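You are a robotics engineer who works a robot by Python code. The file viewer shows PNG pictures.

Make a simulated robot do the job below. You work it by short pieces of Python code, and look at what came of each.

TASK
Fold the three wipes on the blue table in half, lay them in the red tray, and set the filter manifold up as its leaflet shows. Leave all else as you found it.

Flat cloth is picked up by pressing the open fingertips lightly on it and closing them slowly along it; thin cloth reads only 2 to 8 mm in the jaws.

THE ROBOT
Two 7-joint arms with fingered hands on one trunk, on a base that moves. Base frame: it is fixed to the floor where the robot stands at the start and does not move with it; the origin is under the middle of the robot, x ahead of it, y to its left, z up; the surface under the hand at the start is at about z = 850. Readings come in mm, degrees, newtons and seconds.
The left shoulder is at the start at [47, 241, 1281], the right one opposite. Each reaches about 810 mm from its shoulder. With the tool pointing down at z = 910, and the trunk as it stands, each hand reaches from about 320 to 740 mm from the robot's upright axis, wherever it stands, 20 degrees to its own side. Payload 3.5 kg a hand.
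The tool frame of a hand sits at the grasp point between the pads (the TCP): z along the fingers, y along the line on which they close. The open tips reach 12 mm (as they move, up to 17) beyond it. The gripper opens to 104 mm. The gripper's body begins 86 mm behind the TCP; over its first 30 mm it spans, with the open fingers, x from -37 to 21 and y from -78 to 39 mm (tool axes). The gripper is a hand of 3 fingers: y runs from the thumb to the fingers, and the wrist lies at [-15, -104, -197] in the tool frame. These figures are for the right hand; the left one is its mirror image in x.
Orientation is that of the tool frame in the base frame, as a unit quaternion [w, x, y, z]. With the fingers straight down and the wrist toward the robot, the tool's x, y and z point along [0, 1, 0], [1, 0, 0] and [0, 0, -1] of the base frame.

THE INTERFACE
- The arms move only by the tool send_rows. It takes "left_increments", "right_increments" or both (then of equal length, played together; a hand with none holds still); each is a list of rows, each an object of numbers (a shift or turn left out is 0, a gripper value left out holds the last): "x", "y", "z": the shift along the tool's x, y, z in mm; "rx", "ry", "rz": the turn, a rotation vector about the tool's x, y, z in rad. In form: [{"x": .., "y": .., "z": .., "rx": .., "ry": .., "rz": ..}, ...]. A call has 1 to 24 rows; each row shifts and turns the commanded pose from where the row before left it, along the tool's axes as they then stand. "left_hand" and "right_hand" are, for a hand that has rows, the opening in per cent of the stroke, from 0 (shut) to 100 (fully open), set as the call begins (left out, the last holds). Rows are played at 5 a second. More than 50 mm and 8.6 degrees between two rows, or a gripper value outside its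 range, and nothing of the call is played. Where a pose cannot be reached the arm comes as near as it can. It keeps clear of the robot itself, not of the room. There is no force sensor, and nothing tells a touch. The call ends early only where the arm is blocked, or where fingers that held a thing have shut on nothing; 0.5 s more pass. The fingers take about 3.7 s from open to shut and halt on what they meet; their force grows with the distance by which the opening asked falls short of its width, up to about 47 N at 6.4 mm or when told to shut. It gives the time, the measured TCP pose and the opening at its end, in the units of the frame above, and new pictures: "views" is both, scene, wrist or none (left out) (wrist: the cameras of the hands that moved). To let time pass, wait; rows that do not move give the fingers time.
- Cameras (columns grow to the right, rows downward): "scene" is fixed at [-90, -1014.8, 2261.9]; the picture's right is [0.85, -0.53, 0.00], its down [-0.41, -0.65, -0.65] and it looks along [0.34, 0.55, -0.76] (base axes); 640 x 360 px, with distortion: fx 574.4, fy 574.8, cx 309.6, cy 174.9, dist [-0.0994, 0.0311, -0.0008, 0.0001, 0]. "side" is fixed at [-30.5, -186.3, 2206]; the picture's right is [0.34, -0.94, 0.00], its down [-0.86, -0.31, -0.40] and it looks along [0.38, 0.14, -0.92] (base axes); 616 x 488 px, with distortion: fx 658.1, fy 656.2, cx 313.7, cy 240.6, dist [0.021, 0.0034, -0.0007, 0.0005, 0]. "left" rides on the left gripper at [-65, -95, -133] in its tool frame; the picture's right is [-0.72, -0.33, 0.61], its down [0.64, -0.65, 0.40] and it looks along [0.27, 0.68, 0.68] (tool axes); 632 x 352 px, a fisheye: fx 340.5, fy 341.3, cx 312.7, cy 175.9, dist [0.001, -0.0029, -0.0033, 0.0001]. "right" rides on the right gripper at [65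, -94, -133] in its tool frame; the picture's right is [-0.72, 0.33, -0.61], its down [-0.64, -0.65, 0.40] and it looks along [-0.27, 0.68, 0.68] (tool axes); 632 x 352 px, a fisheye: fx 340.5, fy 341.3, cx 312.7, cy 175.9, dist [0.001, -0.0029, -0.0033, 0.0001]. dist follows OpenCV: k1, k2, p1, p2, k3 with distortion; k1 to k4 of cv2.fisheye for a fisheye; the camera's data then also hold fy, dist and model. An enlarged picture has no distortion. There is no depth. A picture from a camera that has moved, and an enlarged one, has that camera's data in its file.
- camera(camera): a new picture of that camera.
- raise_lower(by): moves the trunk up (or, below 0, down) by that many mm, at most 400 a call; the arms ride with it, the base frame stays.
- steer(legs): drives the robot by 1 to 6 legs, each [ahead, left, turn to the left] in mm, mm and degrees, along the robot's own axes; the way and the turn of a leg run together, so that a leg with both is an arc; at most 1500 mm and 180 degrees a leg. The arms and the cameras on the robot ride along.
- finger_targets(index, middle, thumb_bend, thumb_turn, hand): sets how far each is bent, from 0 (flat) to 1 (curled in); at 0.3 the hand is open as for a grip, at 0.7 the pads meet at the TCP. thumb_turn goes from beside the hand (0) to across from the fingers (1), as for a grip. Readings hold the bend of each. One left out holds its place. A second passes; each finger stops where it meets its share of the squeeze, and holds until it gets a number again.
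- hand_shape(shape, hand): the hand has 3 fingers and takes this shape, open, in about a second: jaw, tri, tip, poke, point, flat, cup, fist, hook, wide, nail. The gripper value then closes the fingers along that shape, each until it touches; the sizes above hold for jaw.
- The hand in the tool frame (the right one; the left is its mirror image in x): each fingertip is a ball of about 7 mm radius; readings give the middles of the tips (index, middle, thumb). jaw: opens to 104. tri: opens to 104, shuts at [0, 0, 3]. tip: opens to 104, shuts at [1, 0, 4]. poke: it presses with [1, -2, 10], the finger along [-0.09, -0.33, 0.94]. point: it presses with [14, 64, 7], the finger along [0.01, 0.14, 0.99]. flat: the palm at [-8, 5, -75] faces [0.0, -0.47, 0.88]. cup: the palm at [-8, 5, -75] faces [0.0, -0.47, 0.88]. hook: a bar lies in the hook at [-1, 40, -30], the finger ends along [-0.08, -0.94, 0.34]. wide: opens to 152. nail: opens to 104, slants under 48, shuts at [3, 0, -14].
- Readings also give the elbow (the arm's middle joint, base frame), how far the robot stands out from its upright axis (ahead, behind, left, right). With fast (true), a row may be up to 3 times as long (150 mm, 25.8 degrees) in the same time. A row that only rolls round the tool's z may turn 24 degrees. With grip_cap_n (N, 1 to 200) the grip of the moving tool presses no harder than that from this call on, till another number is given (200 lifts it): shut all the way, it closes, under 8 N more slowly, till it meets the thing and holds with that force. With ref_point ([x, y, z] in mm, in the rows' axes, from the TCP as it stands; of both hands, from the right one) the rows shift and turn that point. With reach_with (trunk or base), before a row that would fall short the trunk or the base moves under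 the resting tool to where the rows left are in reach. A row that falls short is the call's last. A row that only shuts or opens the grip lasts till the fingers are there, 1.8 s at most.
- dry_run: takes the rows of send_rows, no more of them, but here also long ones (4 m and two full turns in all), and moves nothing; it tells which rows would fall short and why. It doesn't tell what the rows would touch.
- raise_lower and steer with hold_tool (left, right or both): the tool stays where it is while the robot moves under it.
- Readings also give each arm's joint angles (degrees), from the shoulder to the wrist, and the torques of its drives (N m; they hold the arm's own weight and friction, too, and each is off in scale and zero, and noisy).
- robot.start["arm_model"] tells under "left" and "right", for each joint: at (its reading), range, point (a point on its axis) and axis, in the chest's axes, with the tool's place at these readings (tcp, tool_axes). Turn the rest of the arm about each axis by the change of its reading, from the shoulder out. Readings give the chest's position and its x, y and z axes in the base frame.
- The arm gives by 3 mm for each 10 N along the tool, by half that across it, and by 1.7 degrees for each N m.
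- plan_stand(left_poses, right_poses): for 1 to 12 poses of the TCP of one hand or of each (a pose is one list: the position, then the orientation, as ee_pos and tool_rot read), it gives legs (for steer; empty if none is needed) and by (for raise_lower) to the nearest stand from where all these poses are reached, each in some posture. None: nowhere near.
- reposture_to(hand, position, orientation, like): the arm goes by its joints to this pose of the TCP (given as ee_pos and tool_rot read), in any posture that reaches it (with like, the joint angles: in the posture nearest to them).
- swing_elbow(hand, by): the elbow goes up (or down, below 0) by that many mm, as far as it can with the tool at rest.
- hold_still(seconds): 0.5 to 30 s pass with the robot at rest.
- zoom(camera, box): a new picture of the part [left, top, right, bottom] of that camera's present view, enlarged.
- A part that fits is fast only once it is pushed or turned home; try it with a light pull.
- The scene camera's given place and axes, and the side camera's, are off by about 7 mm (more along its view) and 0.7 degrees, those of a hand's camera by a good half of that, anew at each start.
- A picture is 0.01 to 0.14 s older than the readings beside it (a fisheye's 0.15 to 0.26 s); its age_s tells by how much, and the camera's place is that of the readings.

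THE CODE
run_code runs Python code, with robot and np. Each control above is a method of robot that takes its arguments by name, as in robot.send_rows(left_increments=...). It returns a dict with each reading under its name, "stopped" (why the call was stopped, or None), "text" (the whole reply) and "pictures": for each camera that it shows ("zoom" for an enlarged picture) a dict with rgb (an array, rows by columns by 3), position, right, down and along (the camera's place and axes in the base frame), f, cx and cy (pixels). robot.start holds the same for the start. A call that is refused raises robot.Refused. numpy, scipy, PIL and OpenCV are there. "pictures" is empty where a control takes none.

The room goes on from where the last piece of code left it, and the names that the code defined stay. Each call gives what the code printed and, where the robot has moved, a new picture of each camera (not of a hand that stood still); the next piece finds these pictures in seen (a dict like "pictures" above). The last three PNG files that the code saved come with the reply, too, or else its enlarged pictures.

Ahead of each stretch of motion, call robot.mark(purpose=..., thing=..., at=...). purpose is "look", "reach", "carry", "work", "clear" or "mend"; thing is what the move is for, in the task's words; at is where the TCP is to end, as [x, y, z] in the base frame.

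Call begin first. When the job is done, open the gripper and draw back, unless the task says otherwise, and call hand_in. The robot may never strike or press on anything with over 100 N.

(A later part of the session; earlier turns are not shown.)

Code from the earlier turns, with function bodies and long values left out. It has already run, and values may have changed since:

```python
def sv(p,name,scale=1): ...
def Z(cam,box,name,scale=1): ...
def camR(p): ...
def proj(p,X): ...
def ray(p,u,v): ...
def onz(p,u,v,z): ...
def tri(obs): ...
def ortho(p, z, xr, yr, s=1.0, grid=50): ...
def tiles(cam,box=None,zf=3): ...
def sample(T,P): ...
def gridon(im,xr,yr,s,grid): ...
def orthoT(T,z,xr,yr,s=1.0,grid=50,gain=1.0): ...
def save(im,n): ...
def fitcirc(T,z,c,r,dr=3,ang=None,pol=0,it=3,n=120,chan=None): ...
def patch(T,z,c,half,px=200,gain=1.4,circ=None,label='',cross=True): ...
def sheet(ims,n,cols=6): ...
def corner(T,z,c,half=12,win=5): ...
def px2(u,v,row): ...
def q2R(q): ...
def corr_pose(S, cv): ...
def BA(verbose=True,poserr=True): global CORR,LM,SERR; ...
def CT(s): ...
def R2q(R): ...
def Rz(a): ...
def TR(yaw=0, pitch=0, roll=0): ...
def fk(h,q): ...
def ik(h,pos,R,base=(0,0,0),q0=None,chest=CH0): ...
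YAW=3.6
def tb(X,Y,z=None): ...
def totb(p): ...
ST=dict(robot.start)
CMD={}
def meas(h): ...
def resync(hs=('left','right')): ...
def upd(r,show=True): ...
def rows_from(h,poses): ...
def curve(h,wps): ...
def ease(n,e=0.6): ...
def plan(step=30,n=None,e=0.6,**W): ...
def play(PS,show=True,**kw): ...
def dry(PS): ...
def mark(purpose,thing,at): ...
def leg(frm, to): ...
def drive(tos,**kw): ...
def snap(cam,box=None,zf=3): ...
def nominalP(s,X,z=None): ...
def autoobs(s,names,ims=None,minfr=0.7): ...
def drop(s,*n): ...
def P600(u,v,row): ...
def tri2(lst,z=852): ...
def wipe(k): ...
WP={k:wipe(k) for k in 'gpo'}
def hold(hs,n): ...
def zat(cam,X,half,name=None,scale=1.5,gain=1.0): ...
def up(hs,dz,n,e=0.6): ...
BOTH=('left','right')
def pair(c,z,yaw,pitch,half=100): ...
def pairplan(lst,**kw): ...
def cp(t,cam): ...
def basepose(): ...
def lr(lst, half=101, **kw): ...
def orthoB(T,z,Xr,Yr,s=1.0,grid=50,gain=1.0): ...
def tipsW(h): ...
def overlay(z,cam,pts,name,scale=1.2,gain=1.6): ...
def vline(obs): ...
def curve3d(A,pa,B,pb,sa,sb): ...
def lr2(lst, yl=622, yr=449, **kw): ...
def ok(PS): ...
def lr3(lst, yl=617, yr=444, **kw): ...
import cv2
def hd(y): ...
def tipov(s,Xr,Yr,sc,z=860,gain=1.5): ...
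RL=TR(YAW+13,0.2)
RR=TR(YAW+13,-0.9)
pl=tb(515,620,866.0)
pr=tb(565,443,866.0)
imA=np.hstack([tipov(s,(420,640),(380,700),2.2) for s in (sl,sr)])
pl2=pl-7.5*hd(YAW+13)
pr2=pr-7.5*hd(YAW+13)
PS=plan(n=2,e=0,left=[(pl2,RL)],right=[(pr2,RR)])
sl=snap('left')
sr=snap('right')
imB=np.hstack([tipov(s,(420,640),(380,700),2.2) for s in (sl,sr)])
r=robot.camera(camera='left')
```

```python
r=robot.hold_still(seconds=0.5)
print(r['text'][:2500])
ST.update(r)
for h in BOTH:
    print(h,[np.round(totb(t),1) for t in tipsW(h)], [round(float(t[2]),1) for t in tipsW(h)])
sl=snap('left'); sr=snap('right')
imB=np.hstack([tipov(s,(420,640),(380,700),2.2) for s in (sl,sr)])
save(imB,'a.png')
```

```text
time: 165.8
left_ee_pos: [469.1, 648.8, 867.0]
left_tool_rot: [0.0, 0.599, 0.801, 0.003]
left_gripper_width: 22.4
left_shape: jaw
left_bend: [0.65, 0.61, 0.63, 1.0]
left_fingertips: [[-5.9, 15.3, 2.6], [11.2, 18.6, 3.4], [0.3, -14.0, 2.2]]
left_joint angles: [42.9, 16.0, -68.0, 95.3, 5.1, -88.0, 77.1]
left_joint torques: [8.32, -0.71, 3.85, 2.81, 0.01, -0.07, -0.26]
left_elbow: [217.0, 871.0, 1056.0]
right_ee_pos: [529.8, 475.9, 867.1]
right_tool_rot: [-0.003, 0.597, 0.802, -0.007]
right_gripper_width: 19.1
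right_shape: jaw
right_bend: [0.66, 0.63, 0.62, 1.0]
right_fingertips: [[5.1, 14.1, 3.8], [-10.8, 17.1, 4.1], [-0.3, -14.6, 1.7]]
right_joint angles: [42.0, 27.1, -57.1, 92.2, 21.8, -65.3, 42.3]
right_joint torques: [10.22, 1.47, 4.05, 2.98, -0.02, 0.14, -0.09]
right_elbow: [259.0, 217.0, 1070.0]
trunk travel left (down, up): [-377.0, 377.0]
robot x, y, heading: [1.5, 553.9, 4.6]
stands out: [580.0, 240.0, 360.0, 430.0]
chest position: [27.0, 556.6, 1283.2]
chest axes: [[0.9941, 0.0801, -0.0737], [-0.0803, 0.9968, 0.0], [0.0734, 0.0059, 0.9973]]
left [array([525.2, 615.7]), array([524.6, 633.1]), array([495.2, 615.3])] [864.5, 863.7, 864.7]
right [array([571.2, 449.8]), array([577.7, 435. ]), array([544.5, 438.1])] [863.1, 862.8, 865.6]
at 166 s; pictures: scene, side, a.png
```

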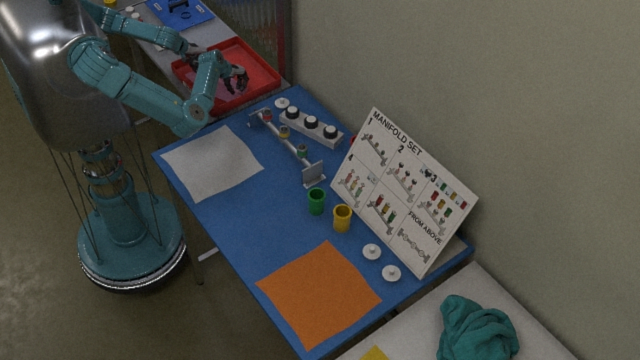

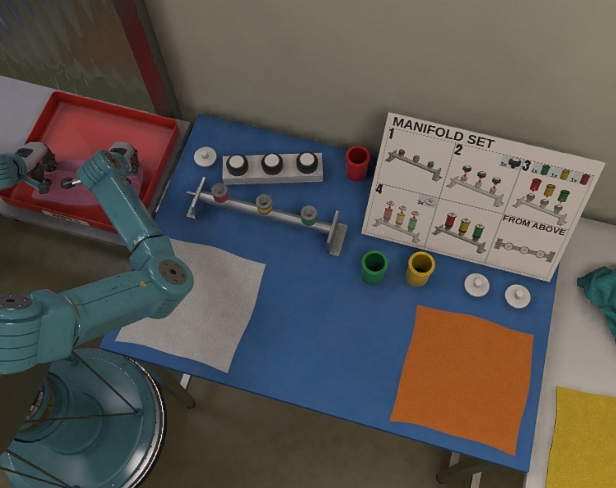

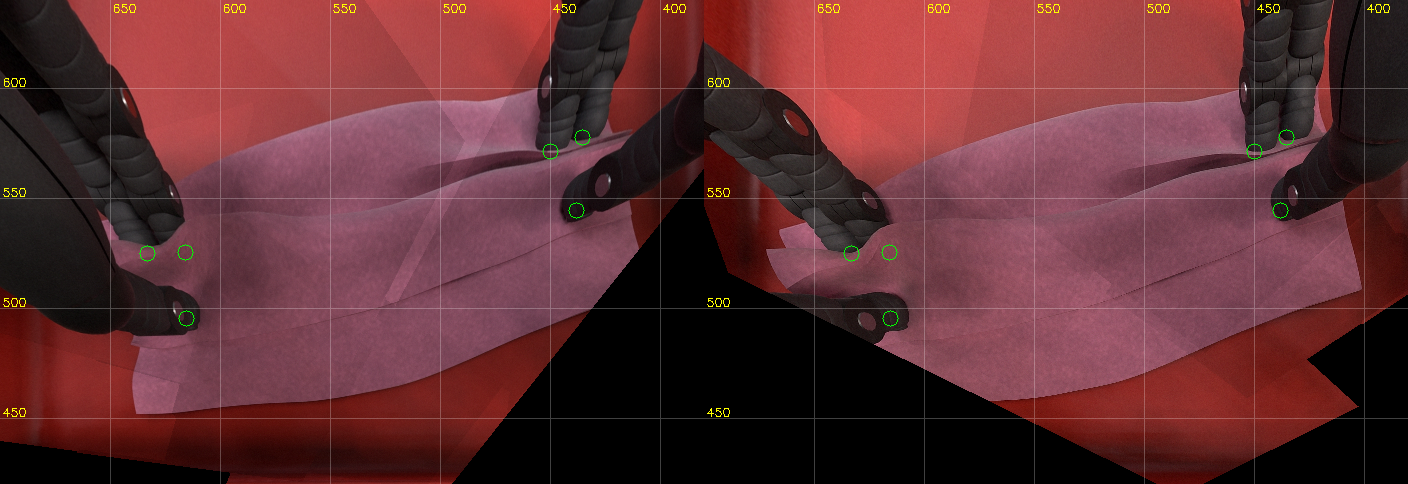

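```python
pl3=pl2-14*hd(YAW+13); pr3=pr2-15*hd(YAW+13)
mark('mend','pink wipe',pl3)
PS=plan(n=10,e=0,left=[(pl3,RL)],right=[(pr3,RR)])
if ok(PS): play(PS,left_hand=68,right_hand=67)
for h in BOTH:
    print(h,[np.round(totb(t),1) for t in tipsW(h)], [round(float(t[2]),1) for t in tipsW(h)])
sl=snap('left'); sr=snap('right')
imB=np.hstack([tipov(s,(420,640),(380,700),2.2) for s in (sl,sr)])
save(imB,'a.png')
```

```text
every row is in reach
left fingertips at the last pose, as now bent (base frame): [[471.0, 644.0, 862.0], [470.0, 661.0, 862.0], [442.0, 641.0, 863.0]]
right fingertips at the last pose, as now bent (base frame): [[527.0, 481.0, 863.0], [535.0, 466.0, 862.0], [501.0, 467.0, 864.0]]
left [455.8 645.3 867.1] err [1.4 0.3 1.1] [ 0.2 -0.  -0.2] w 27.1
right [515.6 471.6 867.7] err [1.1 0.4 1.7] [ 0.  -0.2  0.2] w 70.0
t 168.3 base [1.5, 553.9, 4.6] chest [26.8, 556.6, 1283.7]
left [array([515.1, 613.4]), array([511.9, 630.2]), array([477.8, 611.5])] [864.6, 864.2, 864.7]
right [array([584.6, 453.4]), array([586.3, 436.7]), array([502.3, 428.9])] [863.4, 863.8, 865.5]
at 168 s; pictures: scene, right, left, side, a.png
```

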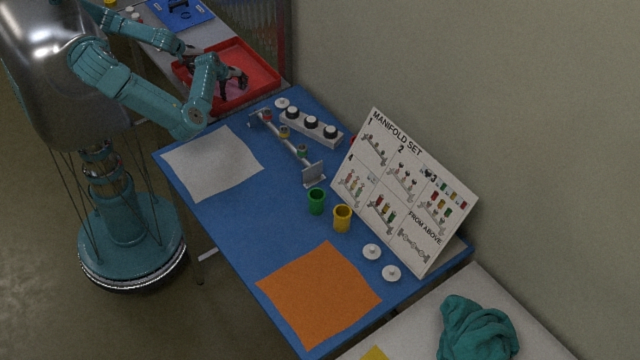

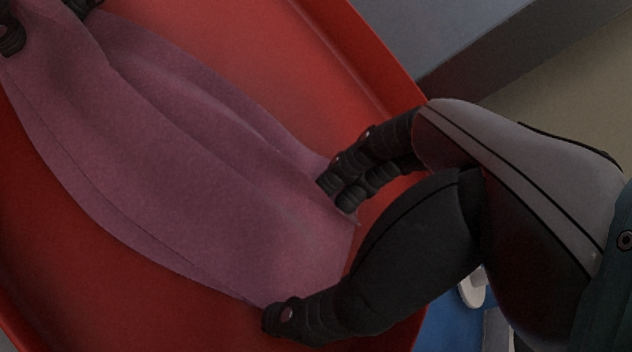

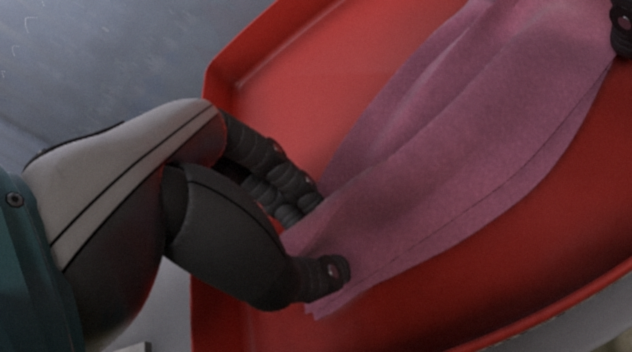

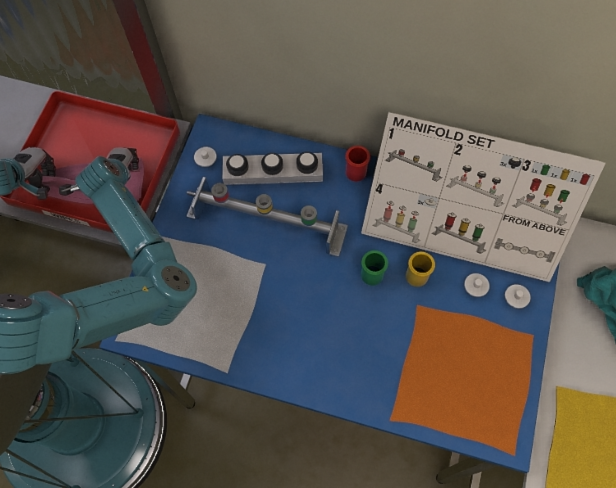

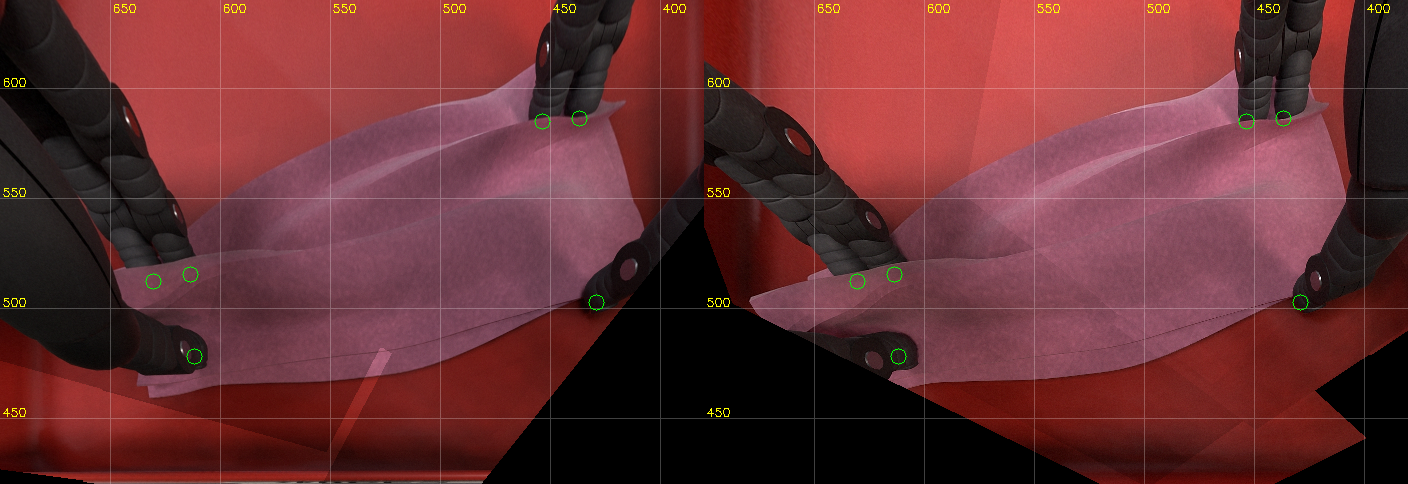

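```python
a=zat('left',tb(500,610,860),90,'a.png',1.3,1.6)
b=zat('right',tb(550,460,860),100,'b.png',1.3,1.6)
c=zat('side',tb(520,560,860),160,'c.png',1.3,1.4)
```

```text
at 168 s; pictures: a.png, b.png, c.png
```

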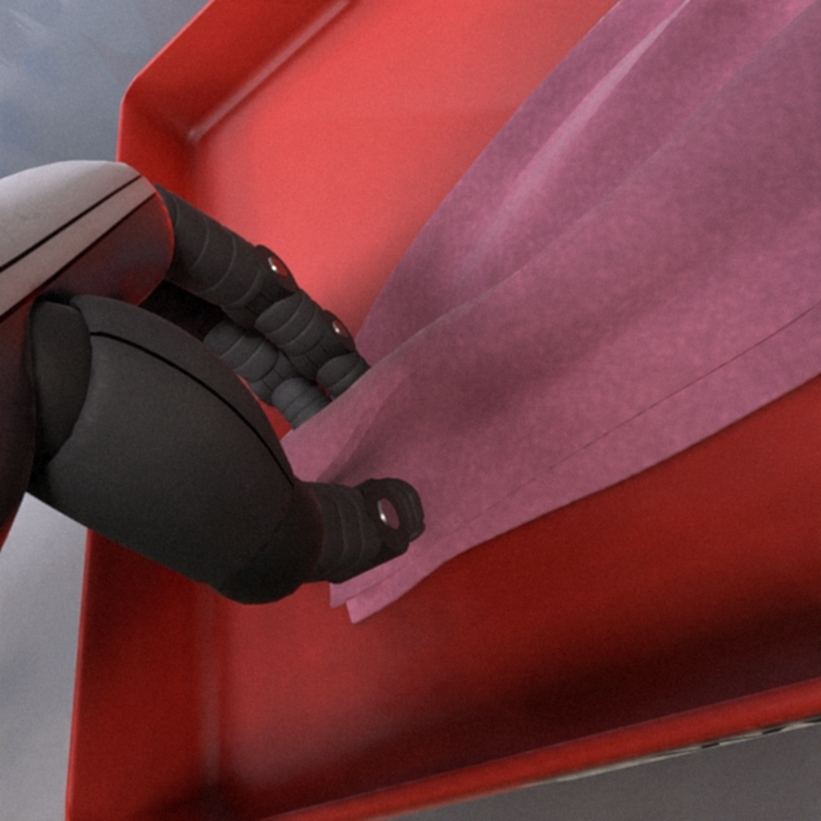

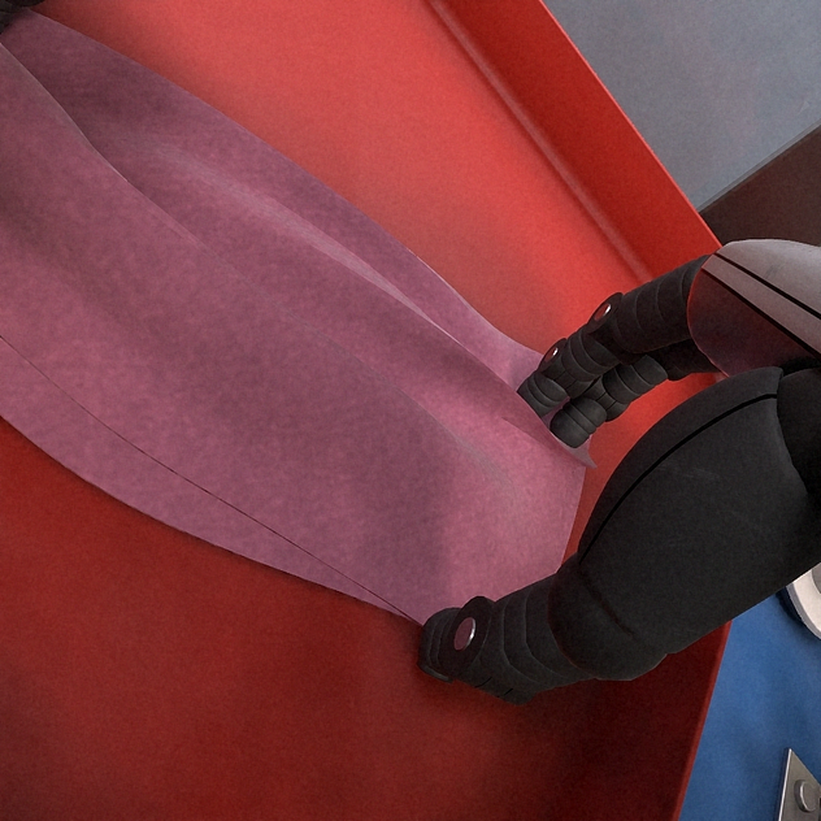

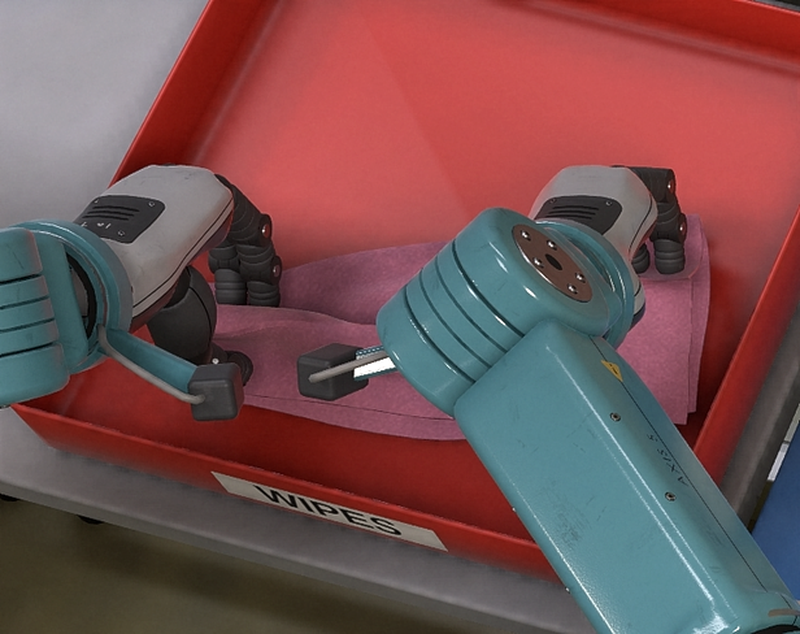

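```python
mark('mend','pink wipe',meas('left')[0])
r=robot.finger_targets(index=0.31,middle=0.31,thumb_bend=0.53,hand='left')
ST.update(r); print(r['stopped'], r['left_bend'], r['left_gripper_width'], r['left_ee_pos'])
for h in BOTH:
    print(h,[np.round(totb(t),1) for t in tipsW(h)], [round(float(t[2]),1) for t in tipsW(h)])
sl=snap('left'); sr=snap('right')
imB=np.hstack([tipov(s,(420,640),(380,700),2.2) for s in (sl,sr)])
save(imB,'a.png')
c=zat('side',tb(520,560,860),160,'c.png',1.3,1.4)
```

```text
None [0.36, 0.31, 0.49, 1.0] 65.3 [454.9, 644.8, 867.6]
left [array([545.1, 619.7]), array([548. , 637.9]), array([465.1, 609.2])] [862.1, 864.1, 864.8]
right [array([584. , 453.2]), array([585.7, 436.4]), array([501.7, 428.8])] [863.2, 863.6, 865.3]
at 170 s; pictures: scene, left, side, a.png, c.png
```

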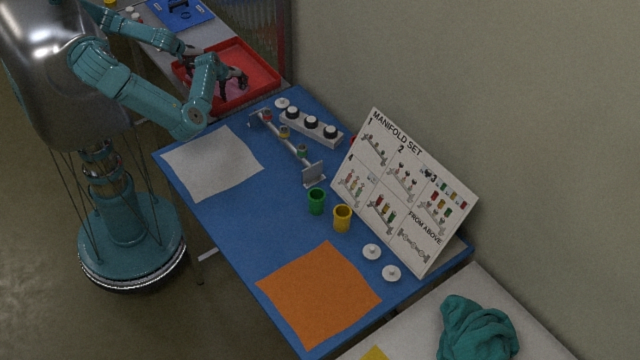

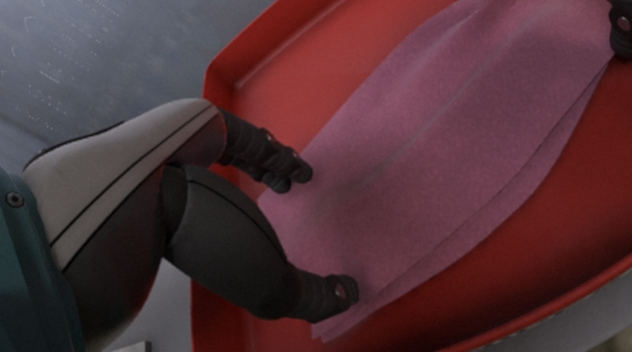

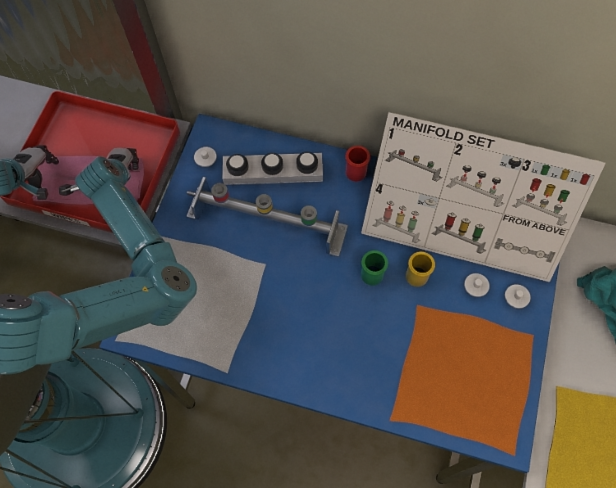

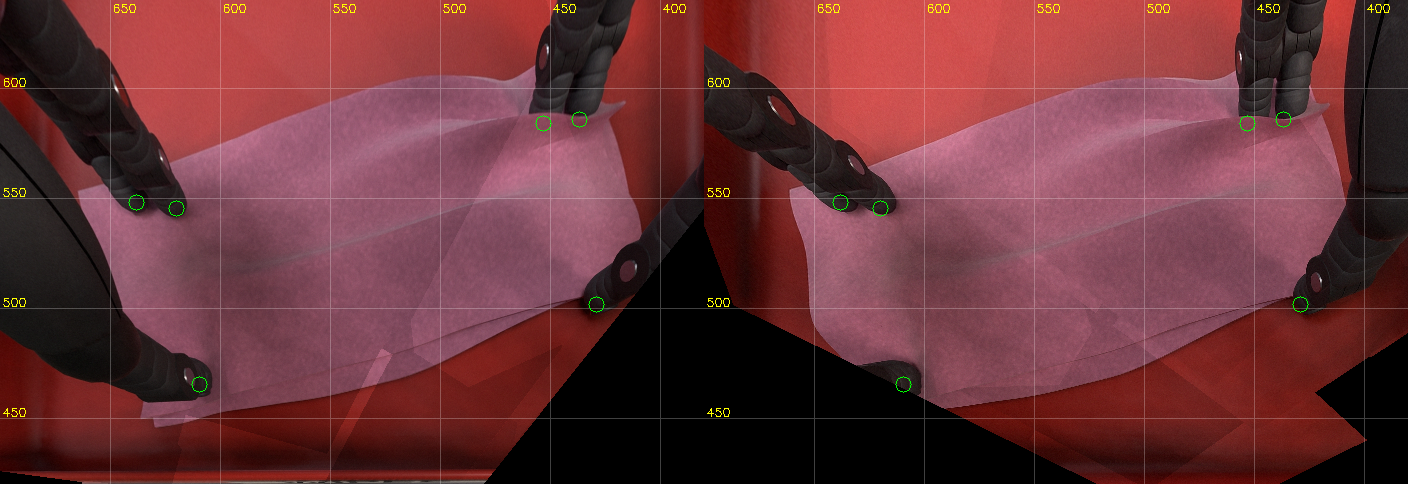

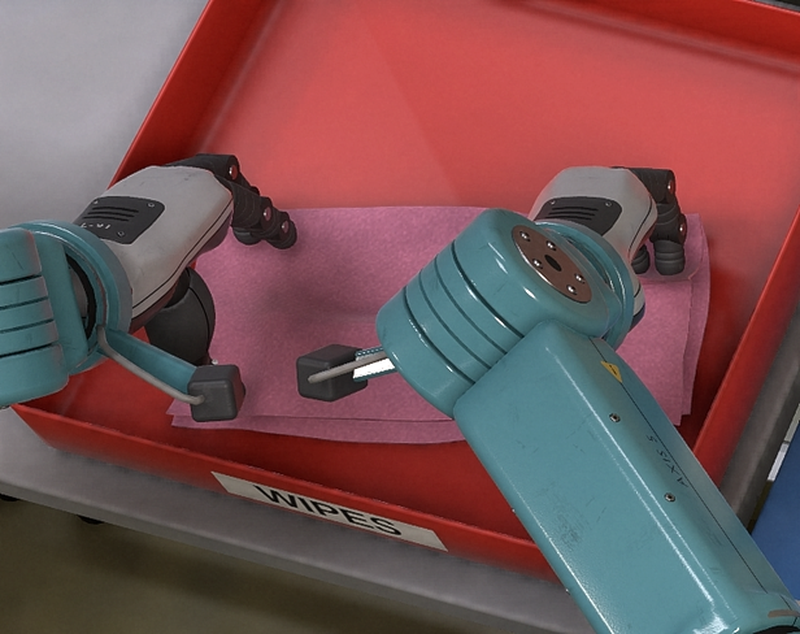

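```python
def rot2(a): a=np.radians(a); return np.array([[np.cos(a),-np.sin(a)],[np.sin(a),np.cos(a)]])
c0=np.array([585,541.]); c1=np.array([700,539.]); A=-13.5
W={'left':[],'right':[]}
for f in (0.5,1.0):
    for h,pt in (('left',0.2),('right',-0.9-1.5*min(1,2*f))):
        q=totb(CMD[h][0]); q2=c0+(c1-c0)*f+rot2(A*f)@(q-c0)
        z=866.2 if h=='left' else 867.1
        W[h].append((tb(q2[0],q2[1],z),TR(YAW+13+A*f,pt)))
        print(h,np.round(q2,1))
mark('carry','pink wipe',W['left'][-1][0])
PS=plan(n=11,**W)
if ok(PS): play(PS)
for h in BOTH:
    print(h,[np.round(totb(t),1) for t in tipsW(h)], [round(float(t[2]),1) for t in tipsW(h)])
sl=snap('left'); sr=snap('right')
imB=np.hstack([tipov(s,(520,740),(380,700),2.2) for s in (sl,sr)])
save(imB,'a.png')
c=zat('side',tb(620,540,860),170,'c.png',1.3,1.4)
```

```text
left [560.9 624.3]
right [588.8 442.6]
left [628.9 632.3]
right [635.2 448.6]
every row is in reach
left fingertips at the last pose, as now bent (base frame): [[645.0, 667.0, 861.0], [645.0, 684.0, 861.0], [559.0, 670.0, 862.0]]
right fingertips at the last pose, as now bent (base frame): [[648.0, 496.0, 861.0], [648.0, 479.0, 861.0], [563.0, 486.0, 866.0]]
left [588.1 669.7 867.8] err [ 0.2 -0.9  1.6] [ 0.2  0.1 -0. ] w 74.2
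right [606.6 487.9 868.7] err [0.8 0.3 1.6] [-0.  -0.1 -0. ] w 70.0
t 172.5 base [1.5, 553.9, 4.6] chest [26.6, 556.5, 1282.4]
left [array([687. , 625.6]), array([686.4, 641.4]), array([596.3, 633. ])] [864.7, 864.1, 864.9]
right [array([678.7, 454. ]), array([676.5, 437.3]), array([593.1, 449.6])] [863.1, 863.6, 867.8]
at 173 s; pictures: scene, right, left, side, a.png, c.png
```

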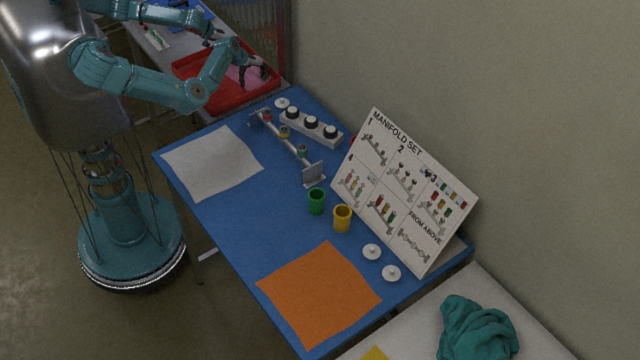

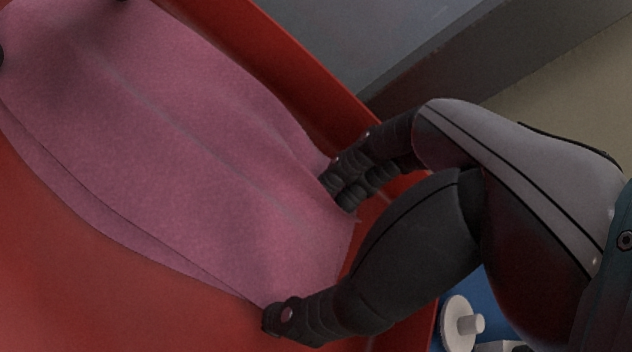

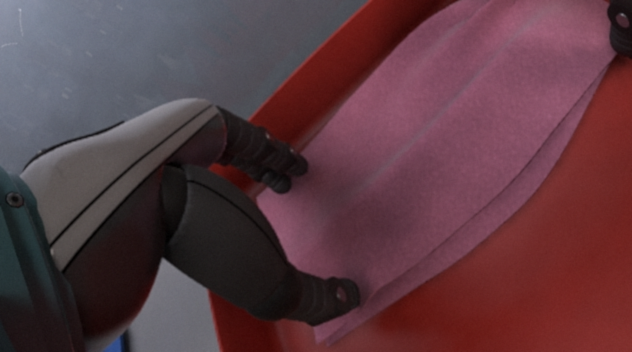

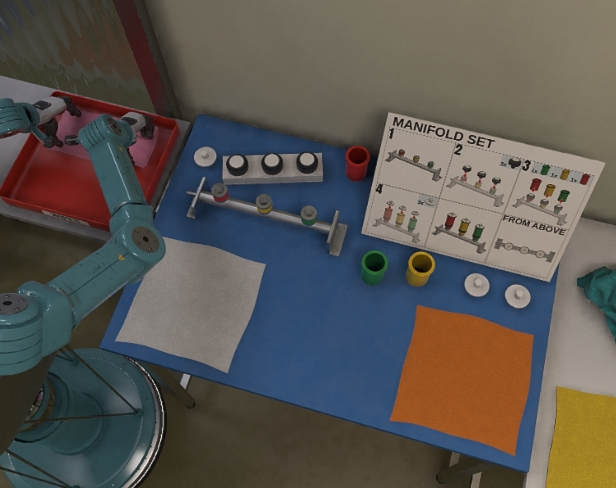

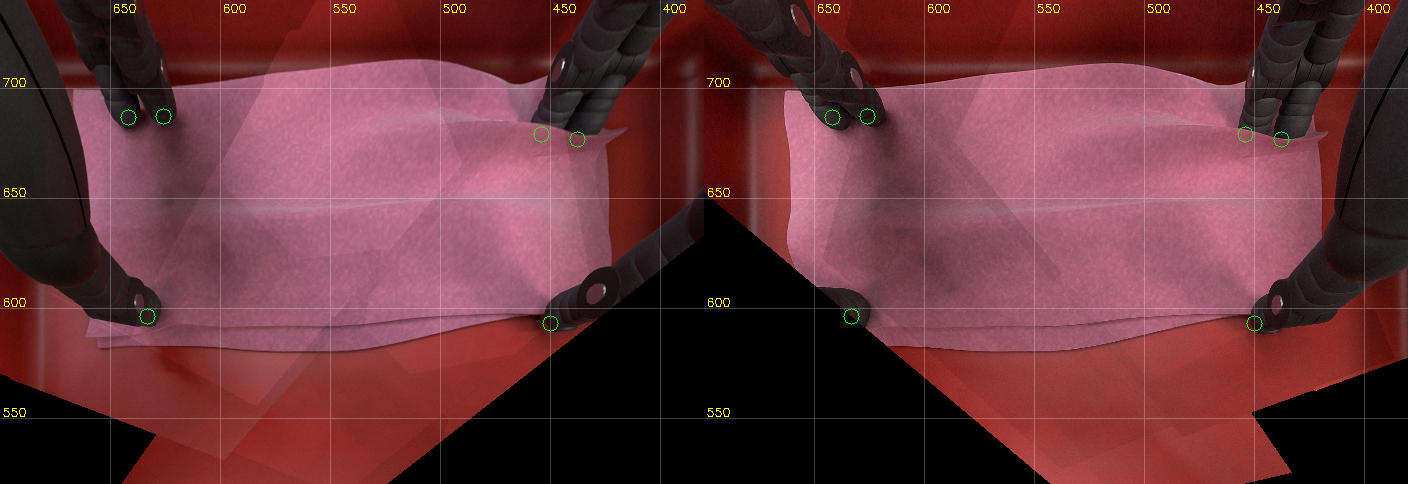

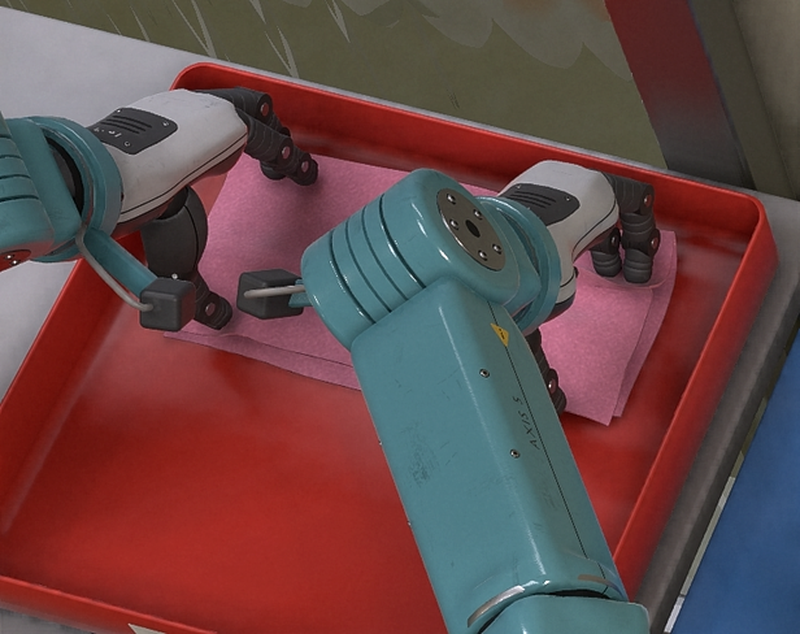

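```python
print(WP['g']); print(WP['o'])
mark('clear','pink wipe',tb(470,653,960))
PS=plan(n=2,e=0.3,left=[(CMD['left'][0]+[-2,0,24],CMD['left'][1])],right=[(CMD['right'][0]+[-2,0,24],CMD['right'][1])])
if ok(PS): play(PS,show=False)
PS=plan(n=8,left=[(tb(570,640,935),TR(YAW,1)),(tb(470,653,960),TR(YAW,1))],right=[(tb(575,450,935),TR(YAW,1)),(tb(470,453,960),TR(YAW,1))])
if ok(PS): play(PS,left_hand=56,right_hand=56)
sl=snap('left'); sr=snap('right')
imB=np.hstack([tipov(s,(520,740),(380,700),2.2) for s in (sl,sr)])
save(imB,'a.png')
c=zat('side',tb(620,540,860),170,'c.png',1.3,1.4)
```

```text
{'c': array([305.87156705, 216.50961717]), 'yaw': np.float64(3.835595646440278), 'left': array([301.94416415, 312.46182146]), 'right': array([314.82404068, 112.8763541 ])}
{'c': array([ 345.4206943 , -374.81722615]), 'yaw': np.float64(4.40529443765382), 'left': array([ 340.53943701, -278.90881501]), 'right': array([ 355.40314634, -478.35635233])}
every row is in reach
left fingertips at the last pose, as now bent (base frame): [[645.0, 667.0, 886.0], [643.0, 684.0, 885.0], [555.0, 670.0, 886.0]]
right fingertips at the last pose, as now bent (base frame): [[646.0, 496.0, 885.0], [646.0, 479.0, 885.0], [561.0, 486.0, 890.0]]
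every row is in reach
left fingertips at the last pose, as now bent (base frame): [[487.0, 679.0, 957.0], [486.0, 696.0, 956.0], [399.0, 681.0, 956.0]]
right fingertips at the last pose, as now bent (base frame): [[483.0, 491.0, 957.0], [484.0, 474.0, 957.0], [398.0, 479.0, 956.0]]
left [428.5 681.5 958.8] err [ 0.4  0.3 -1.2] [-0.1  0.3 -0.2] w 58.4
right [441.5 481.2 960.1] err [ 0.9 -0.4  0.1] [-0.  0. -0.] w 56.4
t 175.5 base [1.5, 553.9, 4.6] chest [27.6, 556.6, 1282.7]
at 176 s; pictures: scene, right, left, side, a.png, c.png
```

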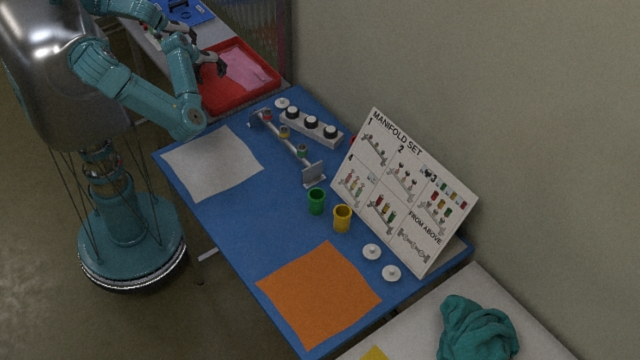

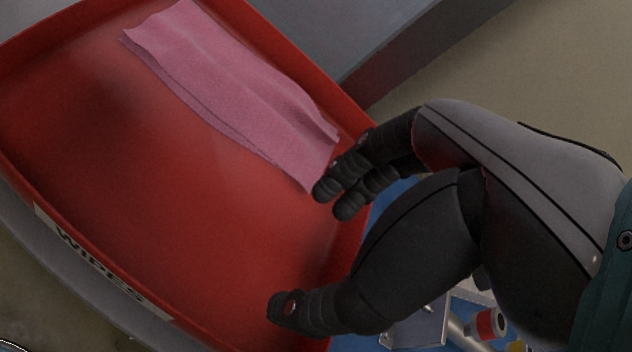

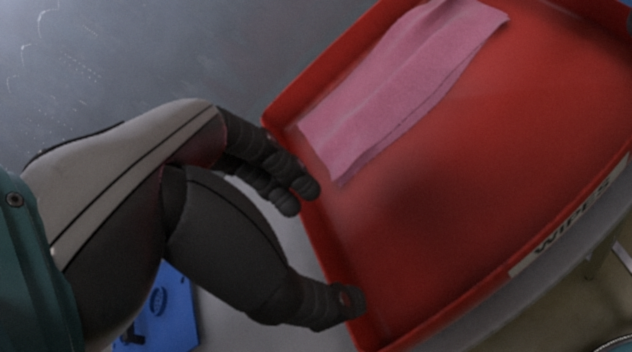

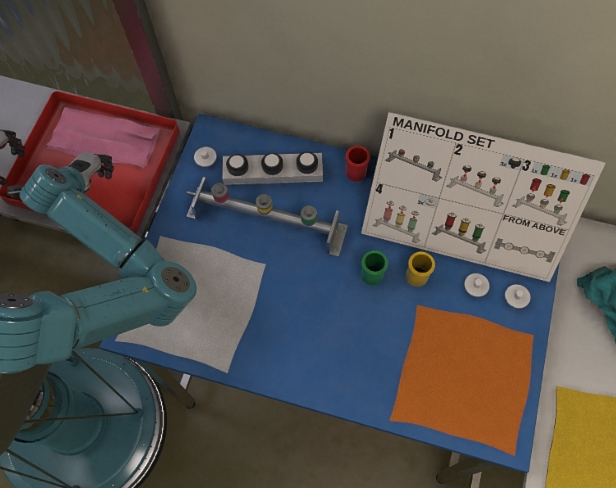

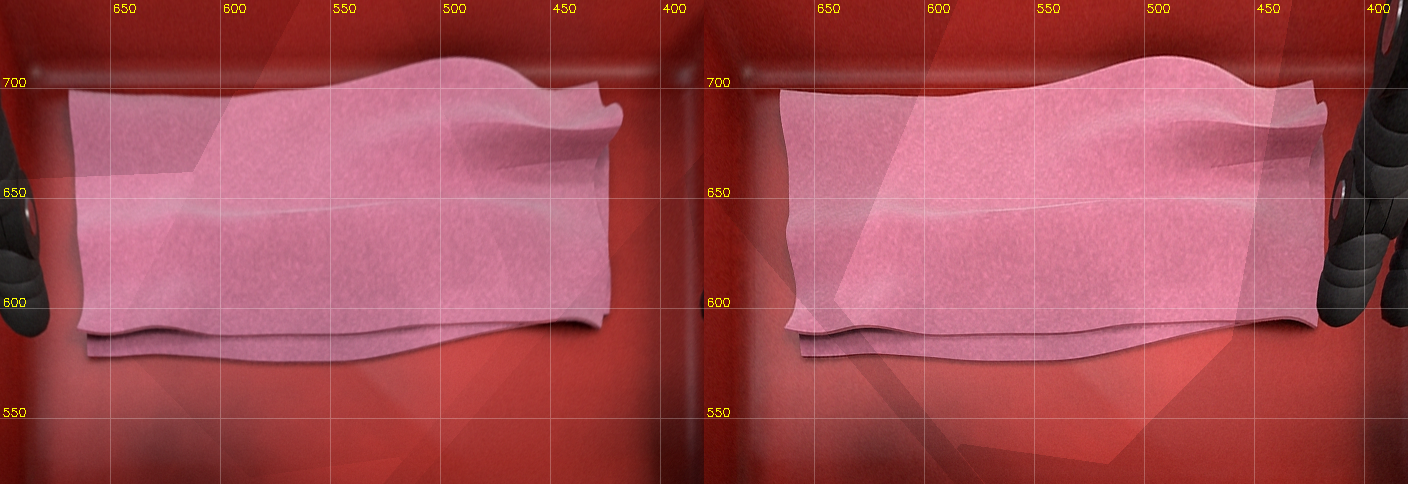

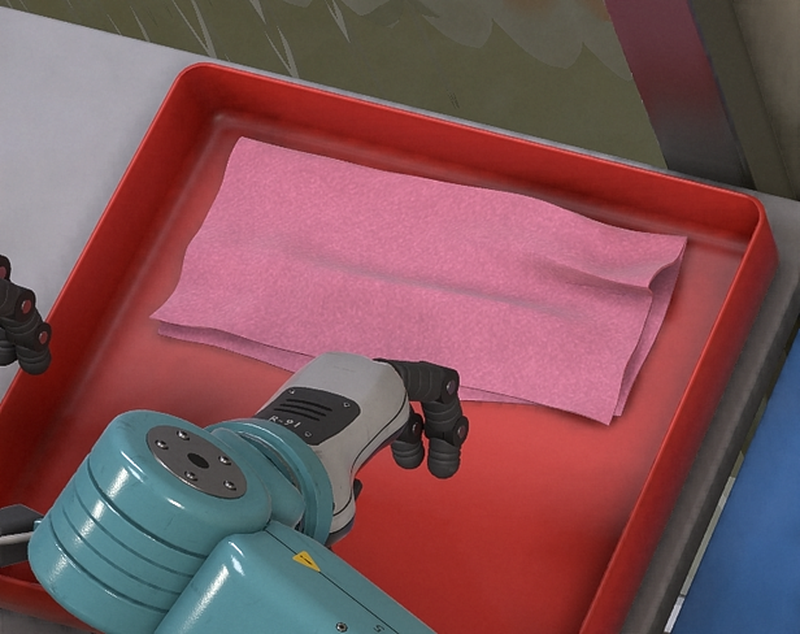

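```python
cg=totb(np.r_[WP['g']['c'],0]); print(cg)
mark('reach','grey wipe',np.r_[WP['g']['left'],862])
drive([(*tb(-95,380),YAW),(*tb(-115,cg[1]-2),YAW)])
for h in BOTH: print(h,np.round(totb(meas(h)[0]),1),meas(h)[0][2])
print(ST['robot x, y, heading'])
sl=snap('left'); sr=snap('right')
imB=np.hstack([tipov(s,(160,480),(40,360),2.2,851,1.2) for s in (sl,sr)])
save(imB,'a.png')
```

```text
[318.86275073 196.8765503 ]
left [303.7 303.6 959.5] err [0. 0. 0.] [0. 0. 0.] w 58.4
right [312.  103.6 960.1] err [0. 0. 0.] [0. 0. 0.] w 56.4
t 178.6 base [-128.1, 186.4, 3.2] chest [-100.4, 187.9, 1282.7]
left [322.2 283.9] 959.5
right [317.9  83.8] 960.1
[-128.1, 186.4, 3.2]
at 179 s; pictures: scene, right, left, side, a.png
```

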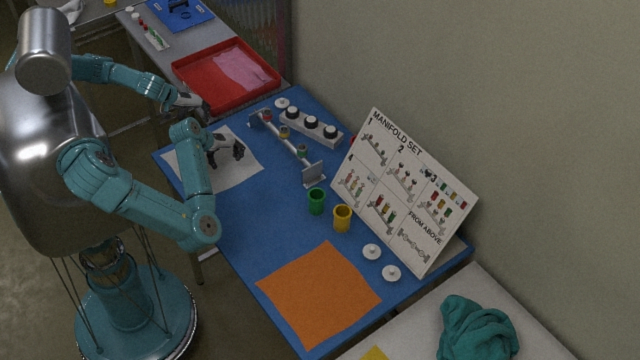

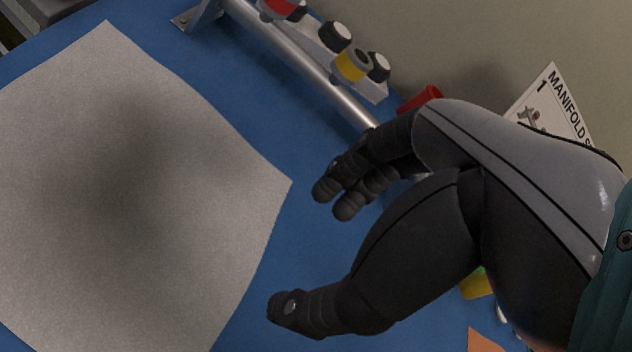

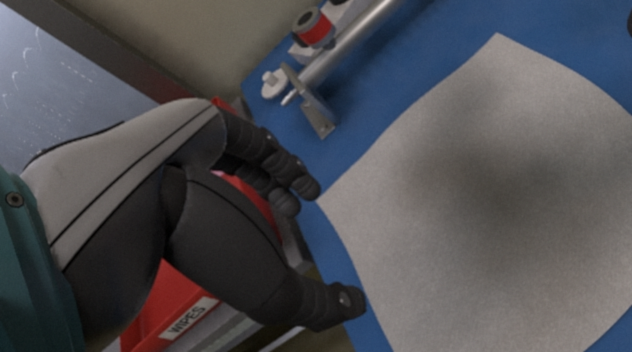

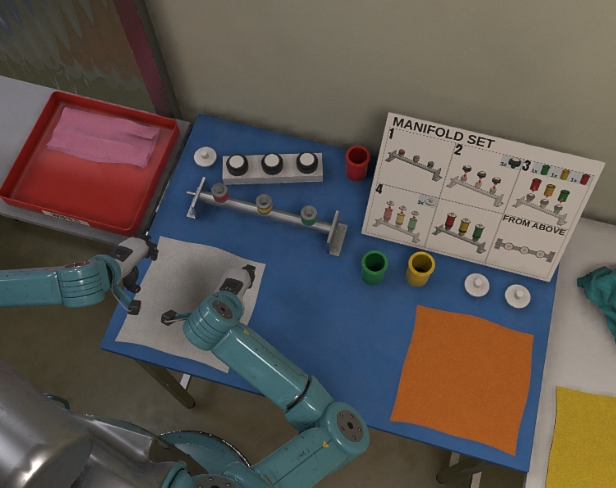

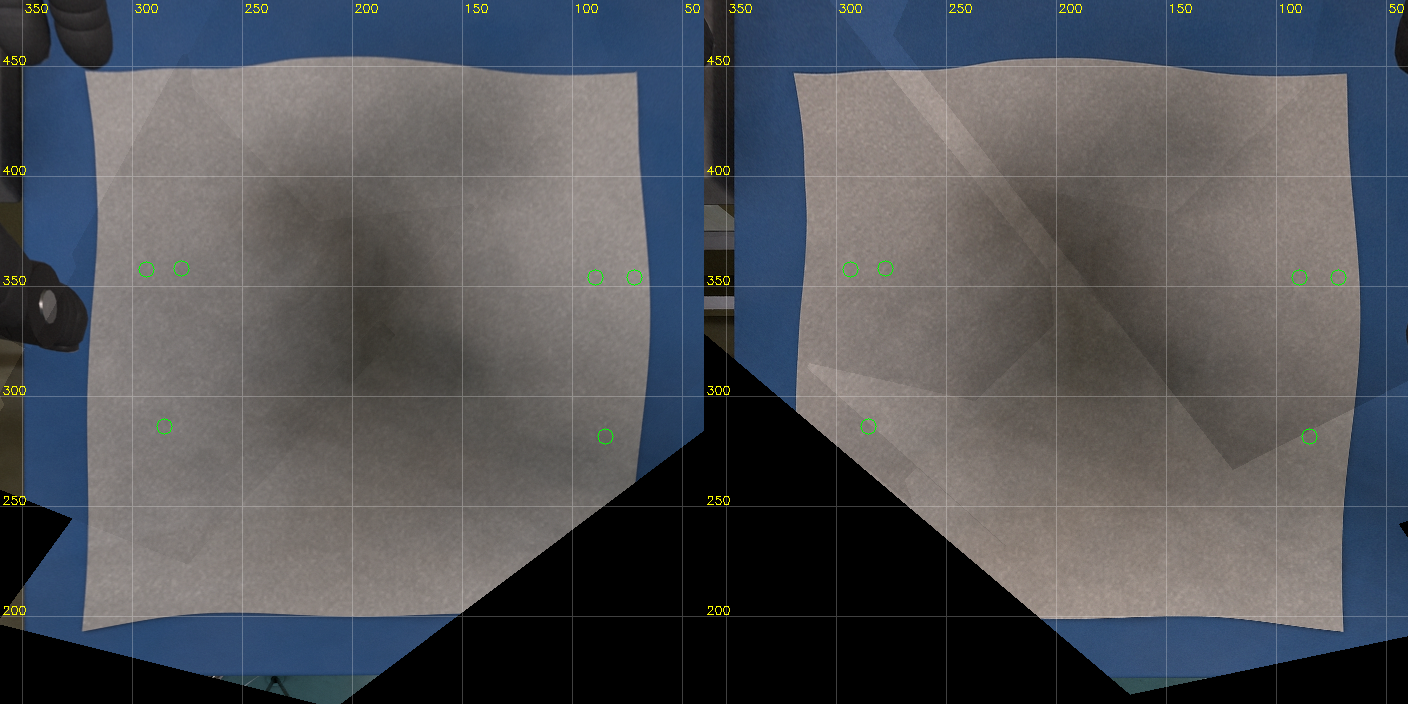

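```python
Rg=TR(YAW+0.3,1.0)
pl=tb(318,291,861); pr=tb(317,93,861)
mark('reach','grey wipe',pl)
PS=plan(n=7,left=[(pl+[0,0,25],Rg),(pl,Rg)],right=[(pr+[0,0,25],Rg),(pr,Rg)])
if ok(PS): play(PS)
for h in BOTH:
    print(h,[np.round(totb(t),1) for t in tipsW(h)], [round(float(t[2]),1) for t in tipsW(h)])
sl=snap('left'); sr=snap('right')
imB=np.hstack([tipov(s,(160,480),(40,360),2.2,851,1.2) for s in (sl,sr)])
save(imB,'a.png')
```

```text
every row is in reach
left fingertips at the last pose, as now bent (base frame): [[336.0, 307.0, 858.0], [334.0, 324.0, 858.0], [263.0, 308.0, 857.0]]
right fingertips at the last pose, as now bent (base frame): [[346.0, 122.0, 858.0], [347.0, 105.0, 858.0], [274.0, 111.0, 858.0]]
left [299.3 310.1 862.9] err [ 0.2 -0.3  1.9] [-0.4 -0.1 -0.3] w 58.4
right [310.6 113.  862.2] err [0.1 0.3 1.2] [-0.1  0.1 -0.1] w 56.4
t 180.5 base [-124.0, 185.2, 3.3] chest [-100.9, 188.0, 1282.8]
left [array([353.9, 284.9]), array([353.3, 301.1]), array([281.5, 291.4])] [859.9, 858.8, 858.5]
right [array([353. ,  99.6]), array([353.6,  81.9]), array([280.6,  93.4])] [858.4, 858.8, 858.9]
at 181 s; pictures: scene, right, left, side, a.png
```

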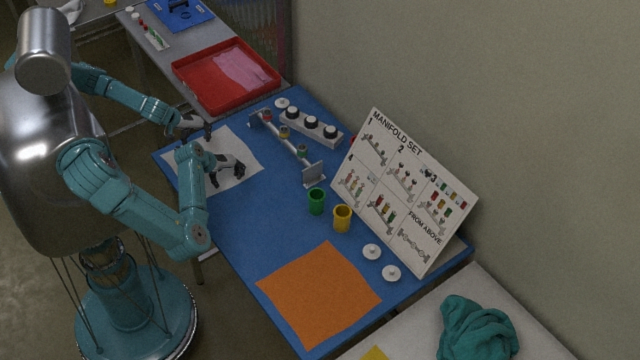

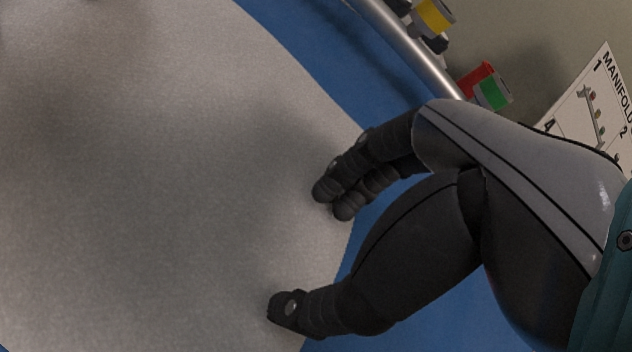

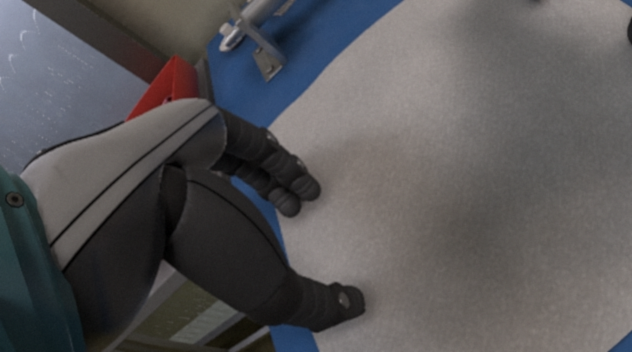

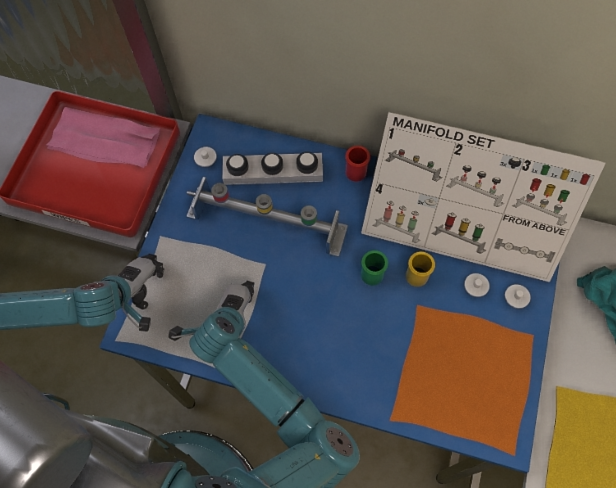

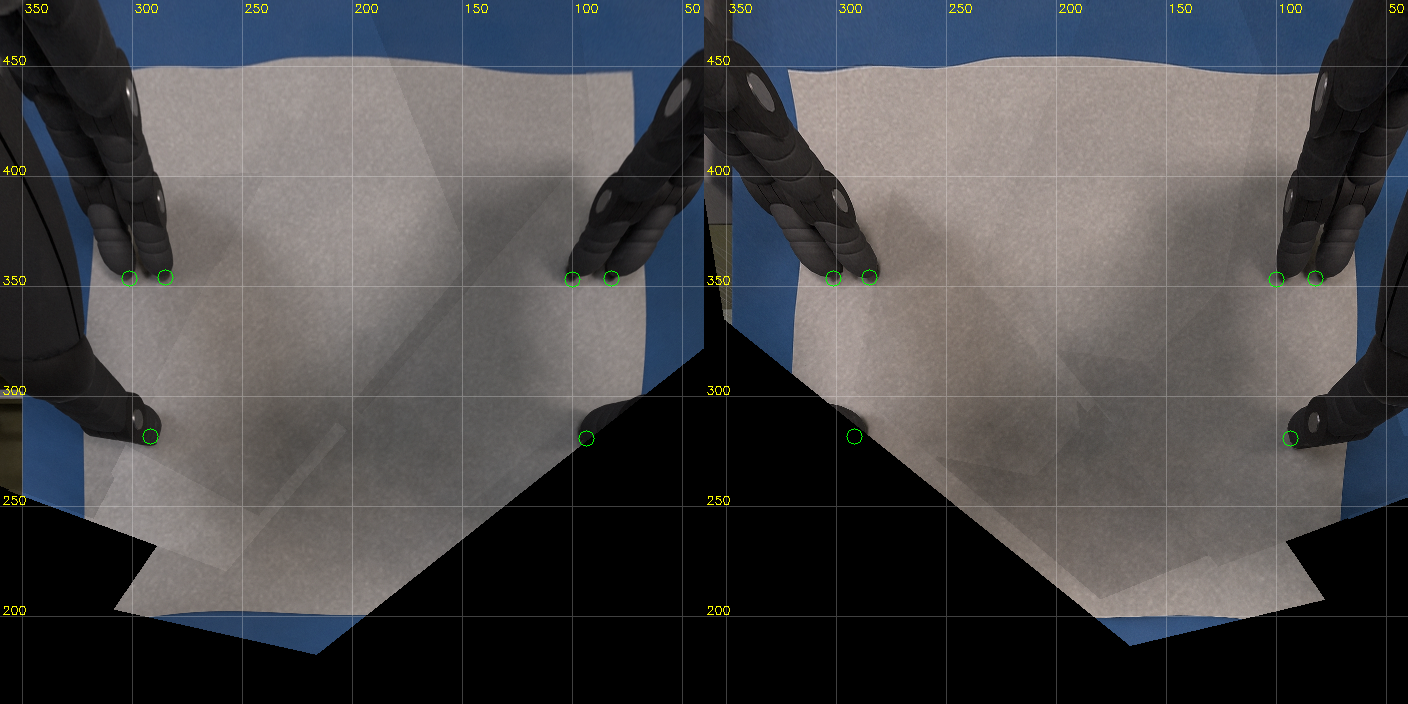

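```python
mark('work','grey wipe',pl)
PS=hold(BOTH,11)
print(type(PS), PS.keys() if hasattr(PS,'keys') else None, PS['left'][0])
PS['left']=[(p+np.array([0,0,0.8]),R) for p,R in PS['left']]
play(PS,left_hand=0,right_hand=0,grip_cap_n=25)
for h in BOTH:
    print(h,[np.round(totb(t),1) for t in tipsW(h)], [round(float(t[2]),1) for t in tipsW(h)])
sl=snap('left'); sr=snap('right')
imB=np.hstack([tipov(s,(160,480),(40,360),2.2,851,1.2) for s in (sl,sr)])
save(imB,'a.png')
ss=snap('side',[90,210,300,400],3)
save(tipov(ss,(160,480),(40,360),2.2,851,1.2),'b.png')
```

```text
<class 'dict'> dict_keys(['left', 'right']) (array([299.10045846, 310.39316318, 861.        ]), array([[-0.06801529,  0.99753233,  0.01741199],
       [ 0.99768428,  0.06800493,  0.00118703],
       [ 0.        ,  0.01745241, -0.9998477 ]]))
left [299.  310.6 862.3] err [-0.1  0.2  0.5] [ 0.1 -0.2  0.2] w 0.0
right [310.  112.7 862.6] err [-0.5 -0.   1.6] [-0.1  0.1 -0. ] w 0.0
t 186.1 base [-124.0, 185.2, 3.3] chest [-100.9, 188.0, 1282.7]
left [array([314.4, 285. ]), array([312.4, 300.6]), array([300.7, 290.2])] [860.2, 859.2, 859.8]
right [array([311.7,  99.5]), array([313.4,  80.2]), array([297.7,  93.7])] [860.6, 859.9, 859.9]
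at 186 s; pictures: scene, right, left, side, a.png, b.png
```

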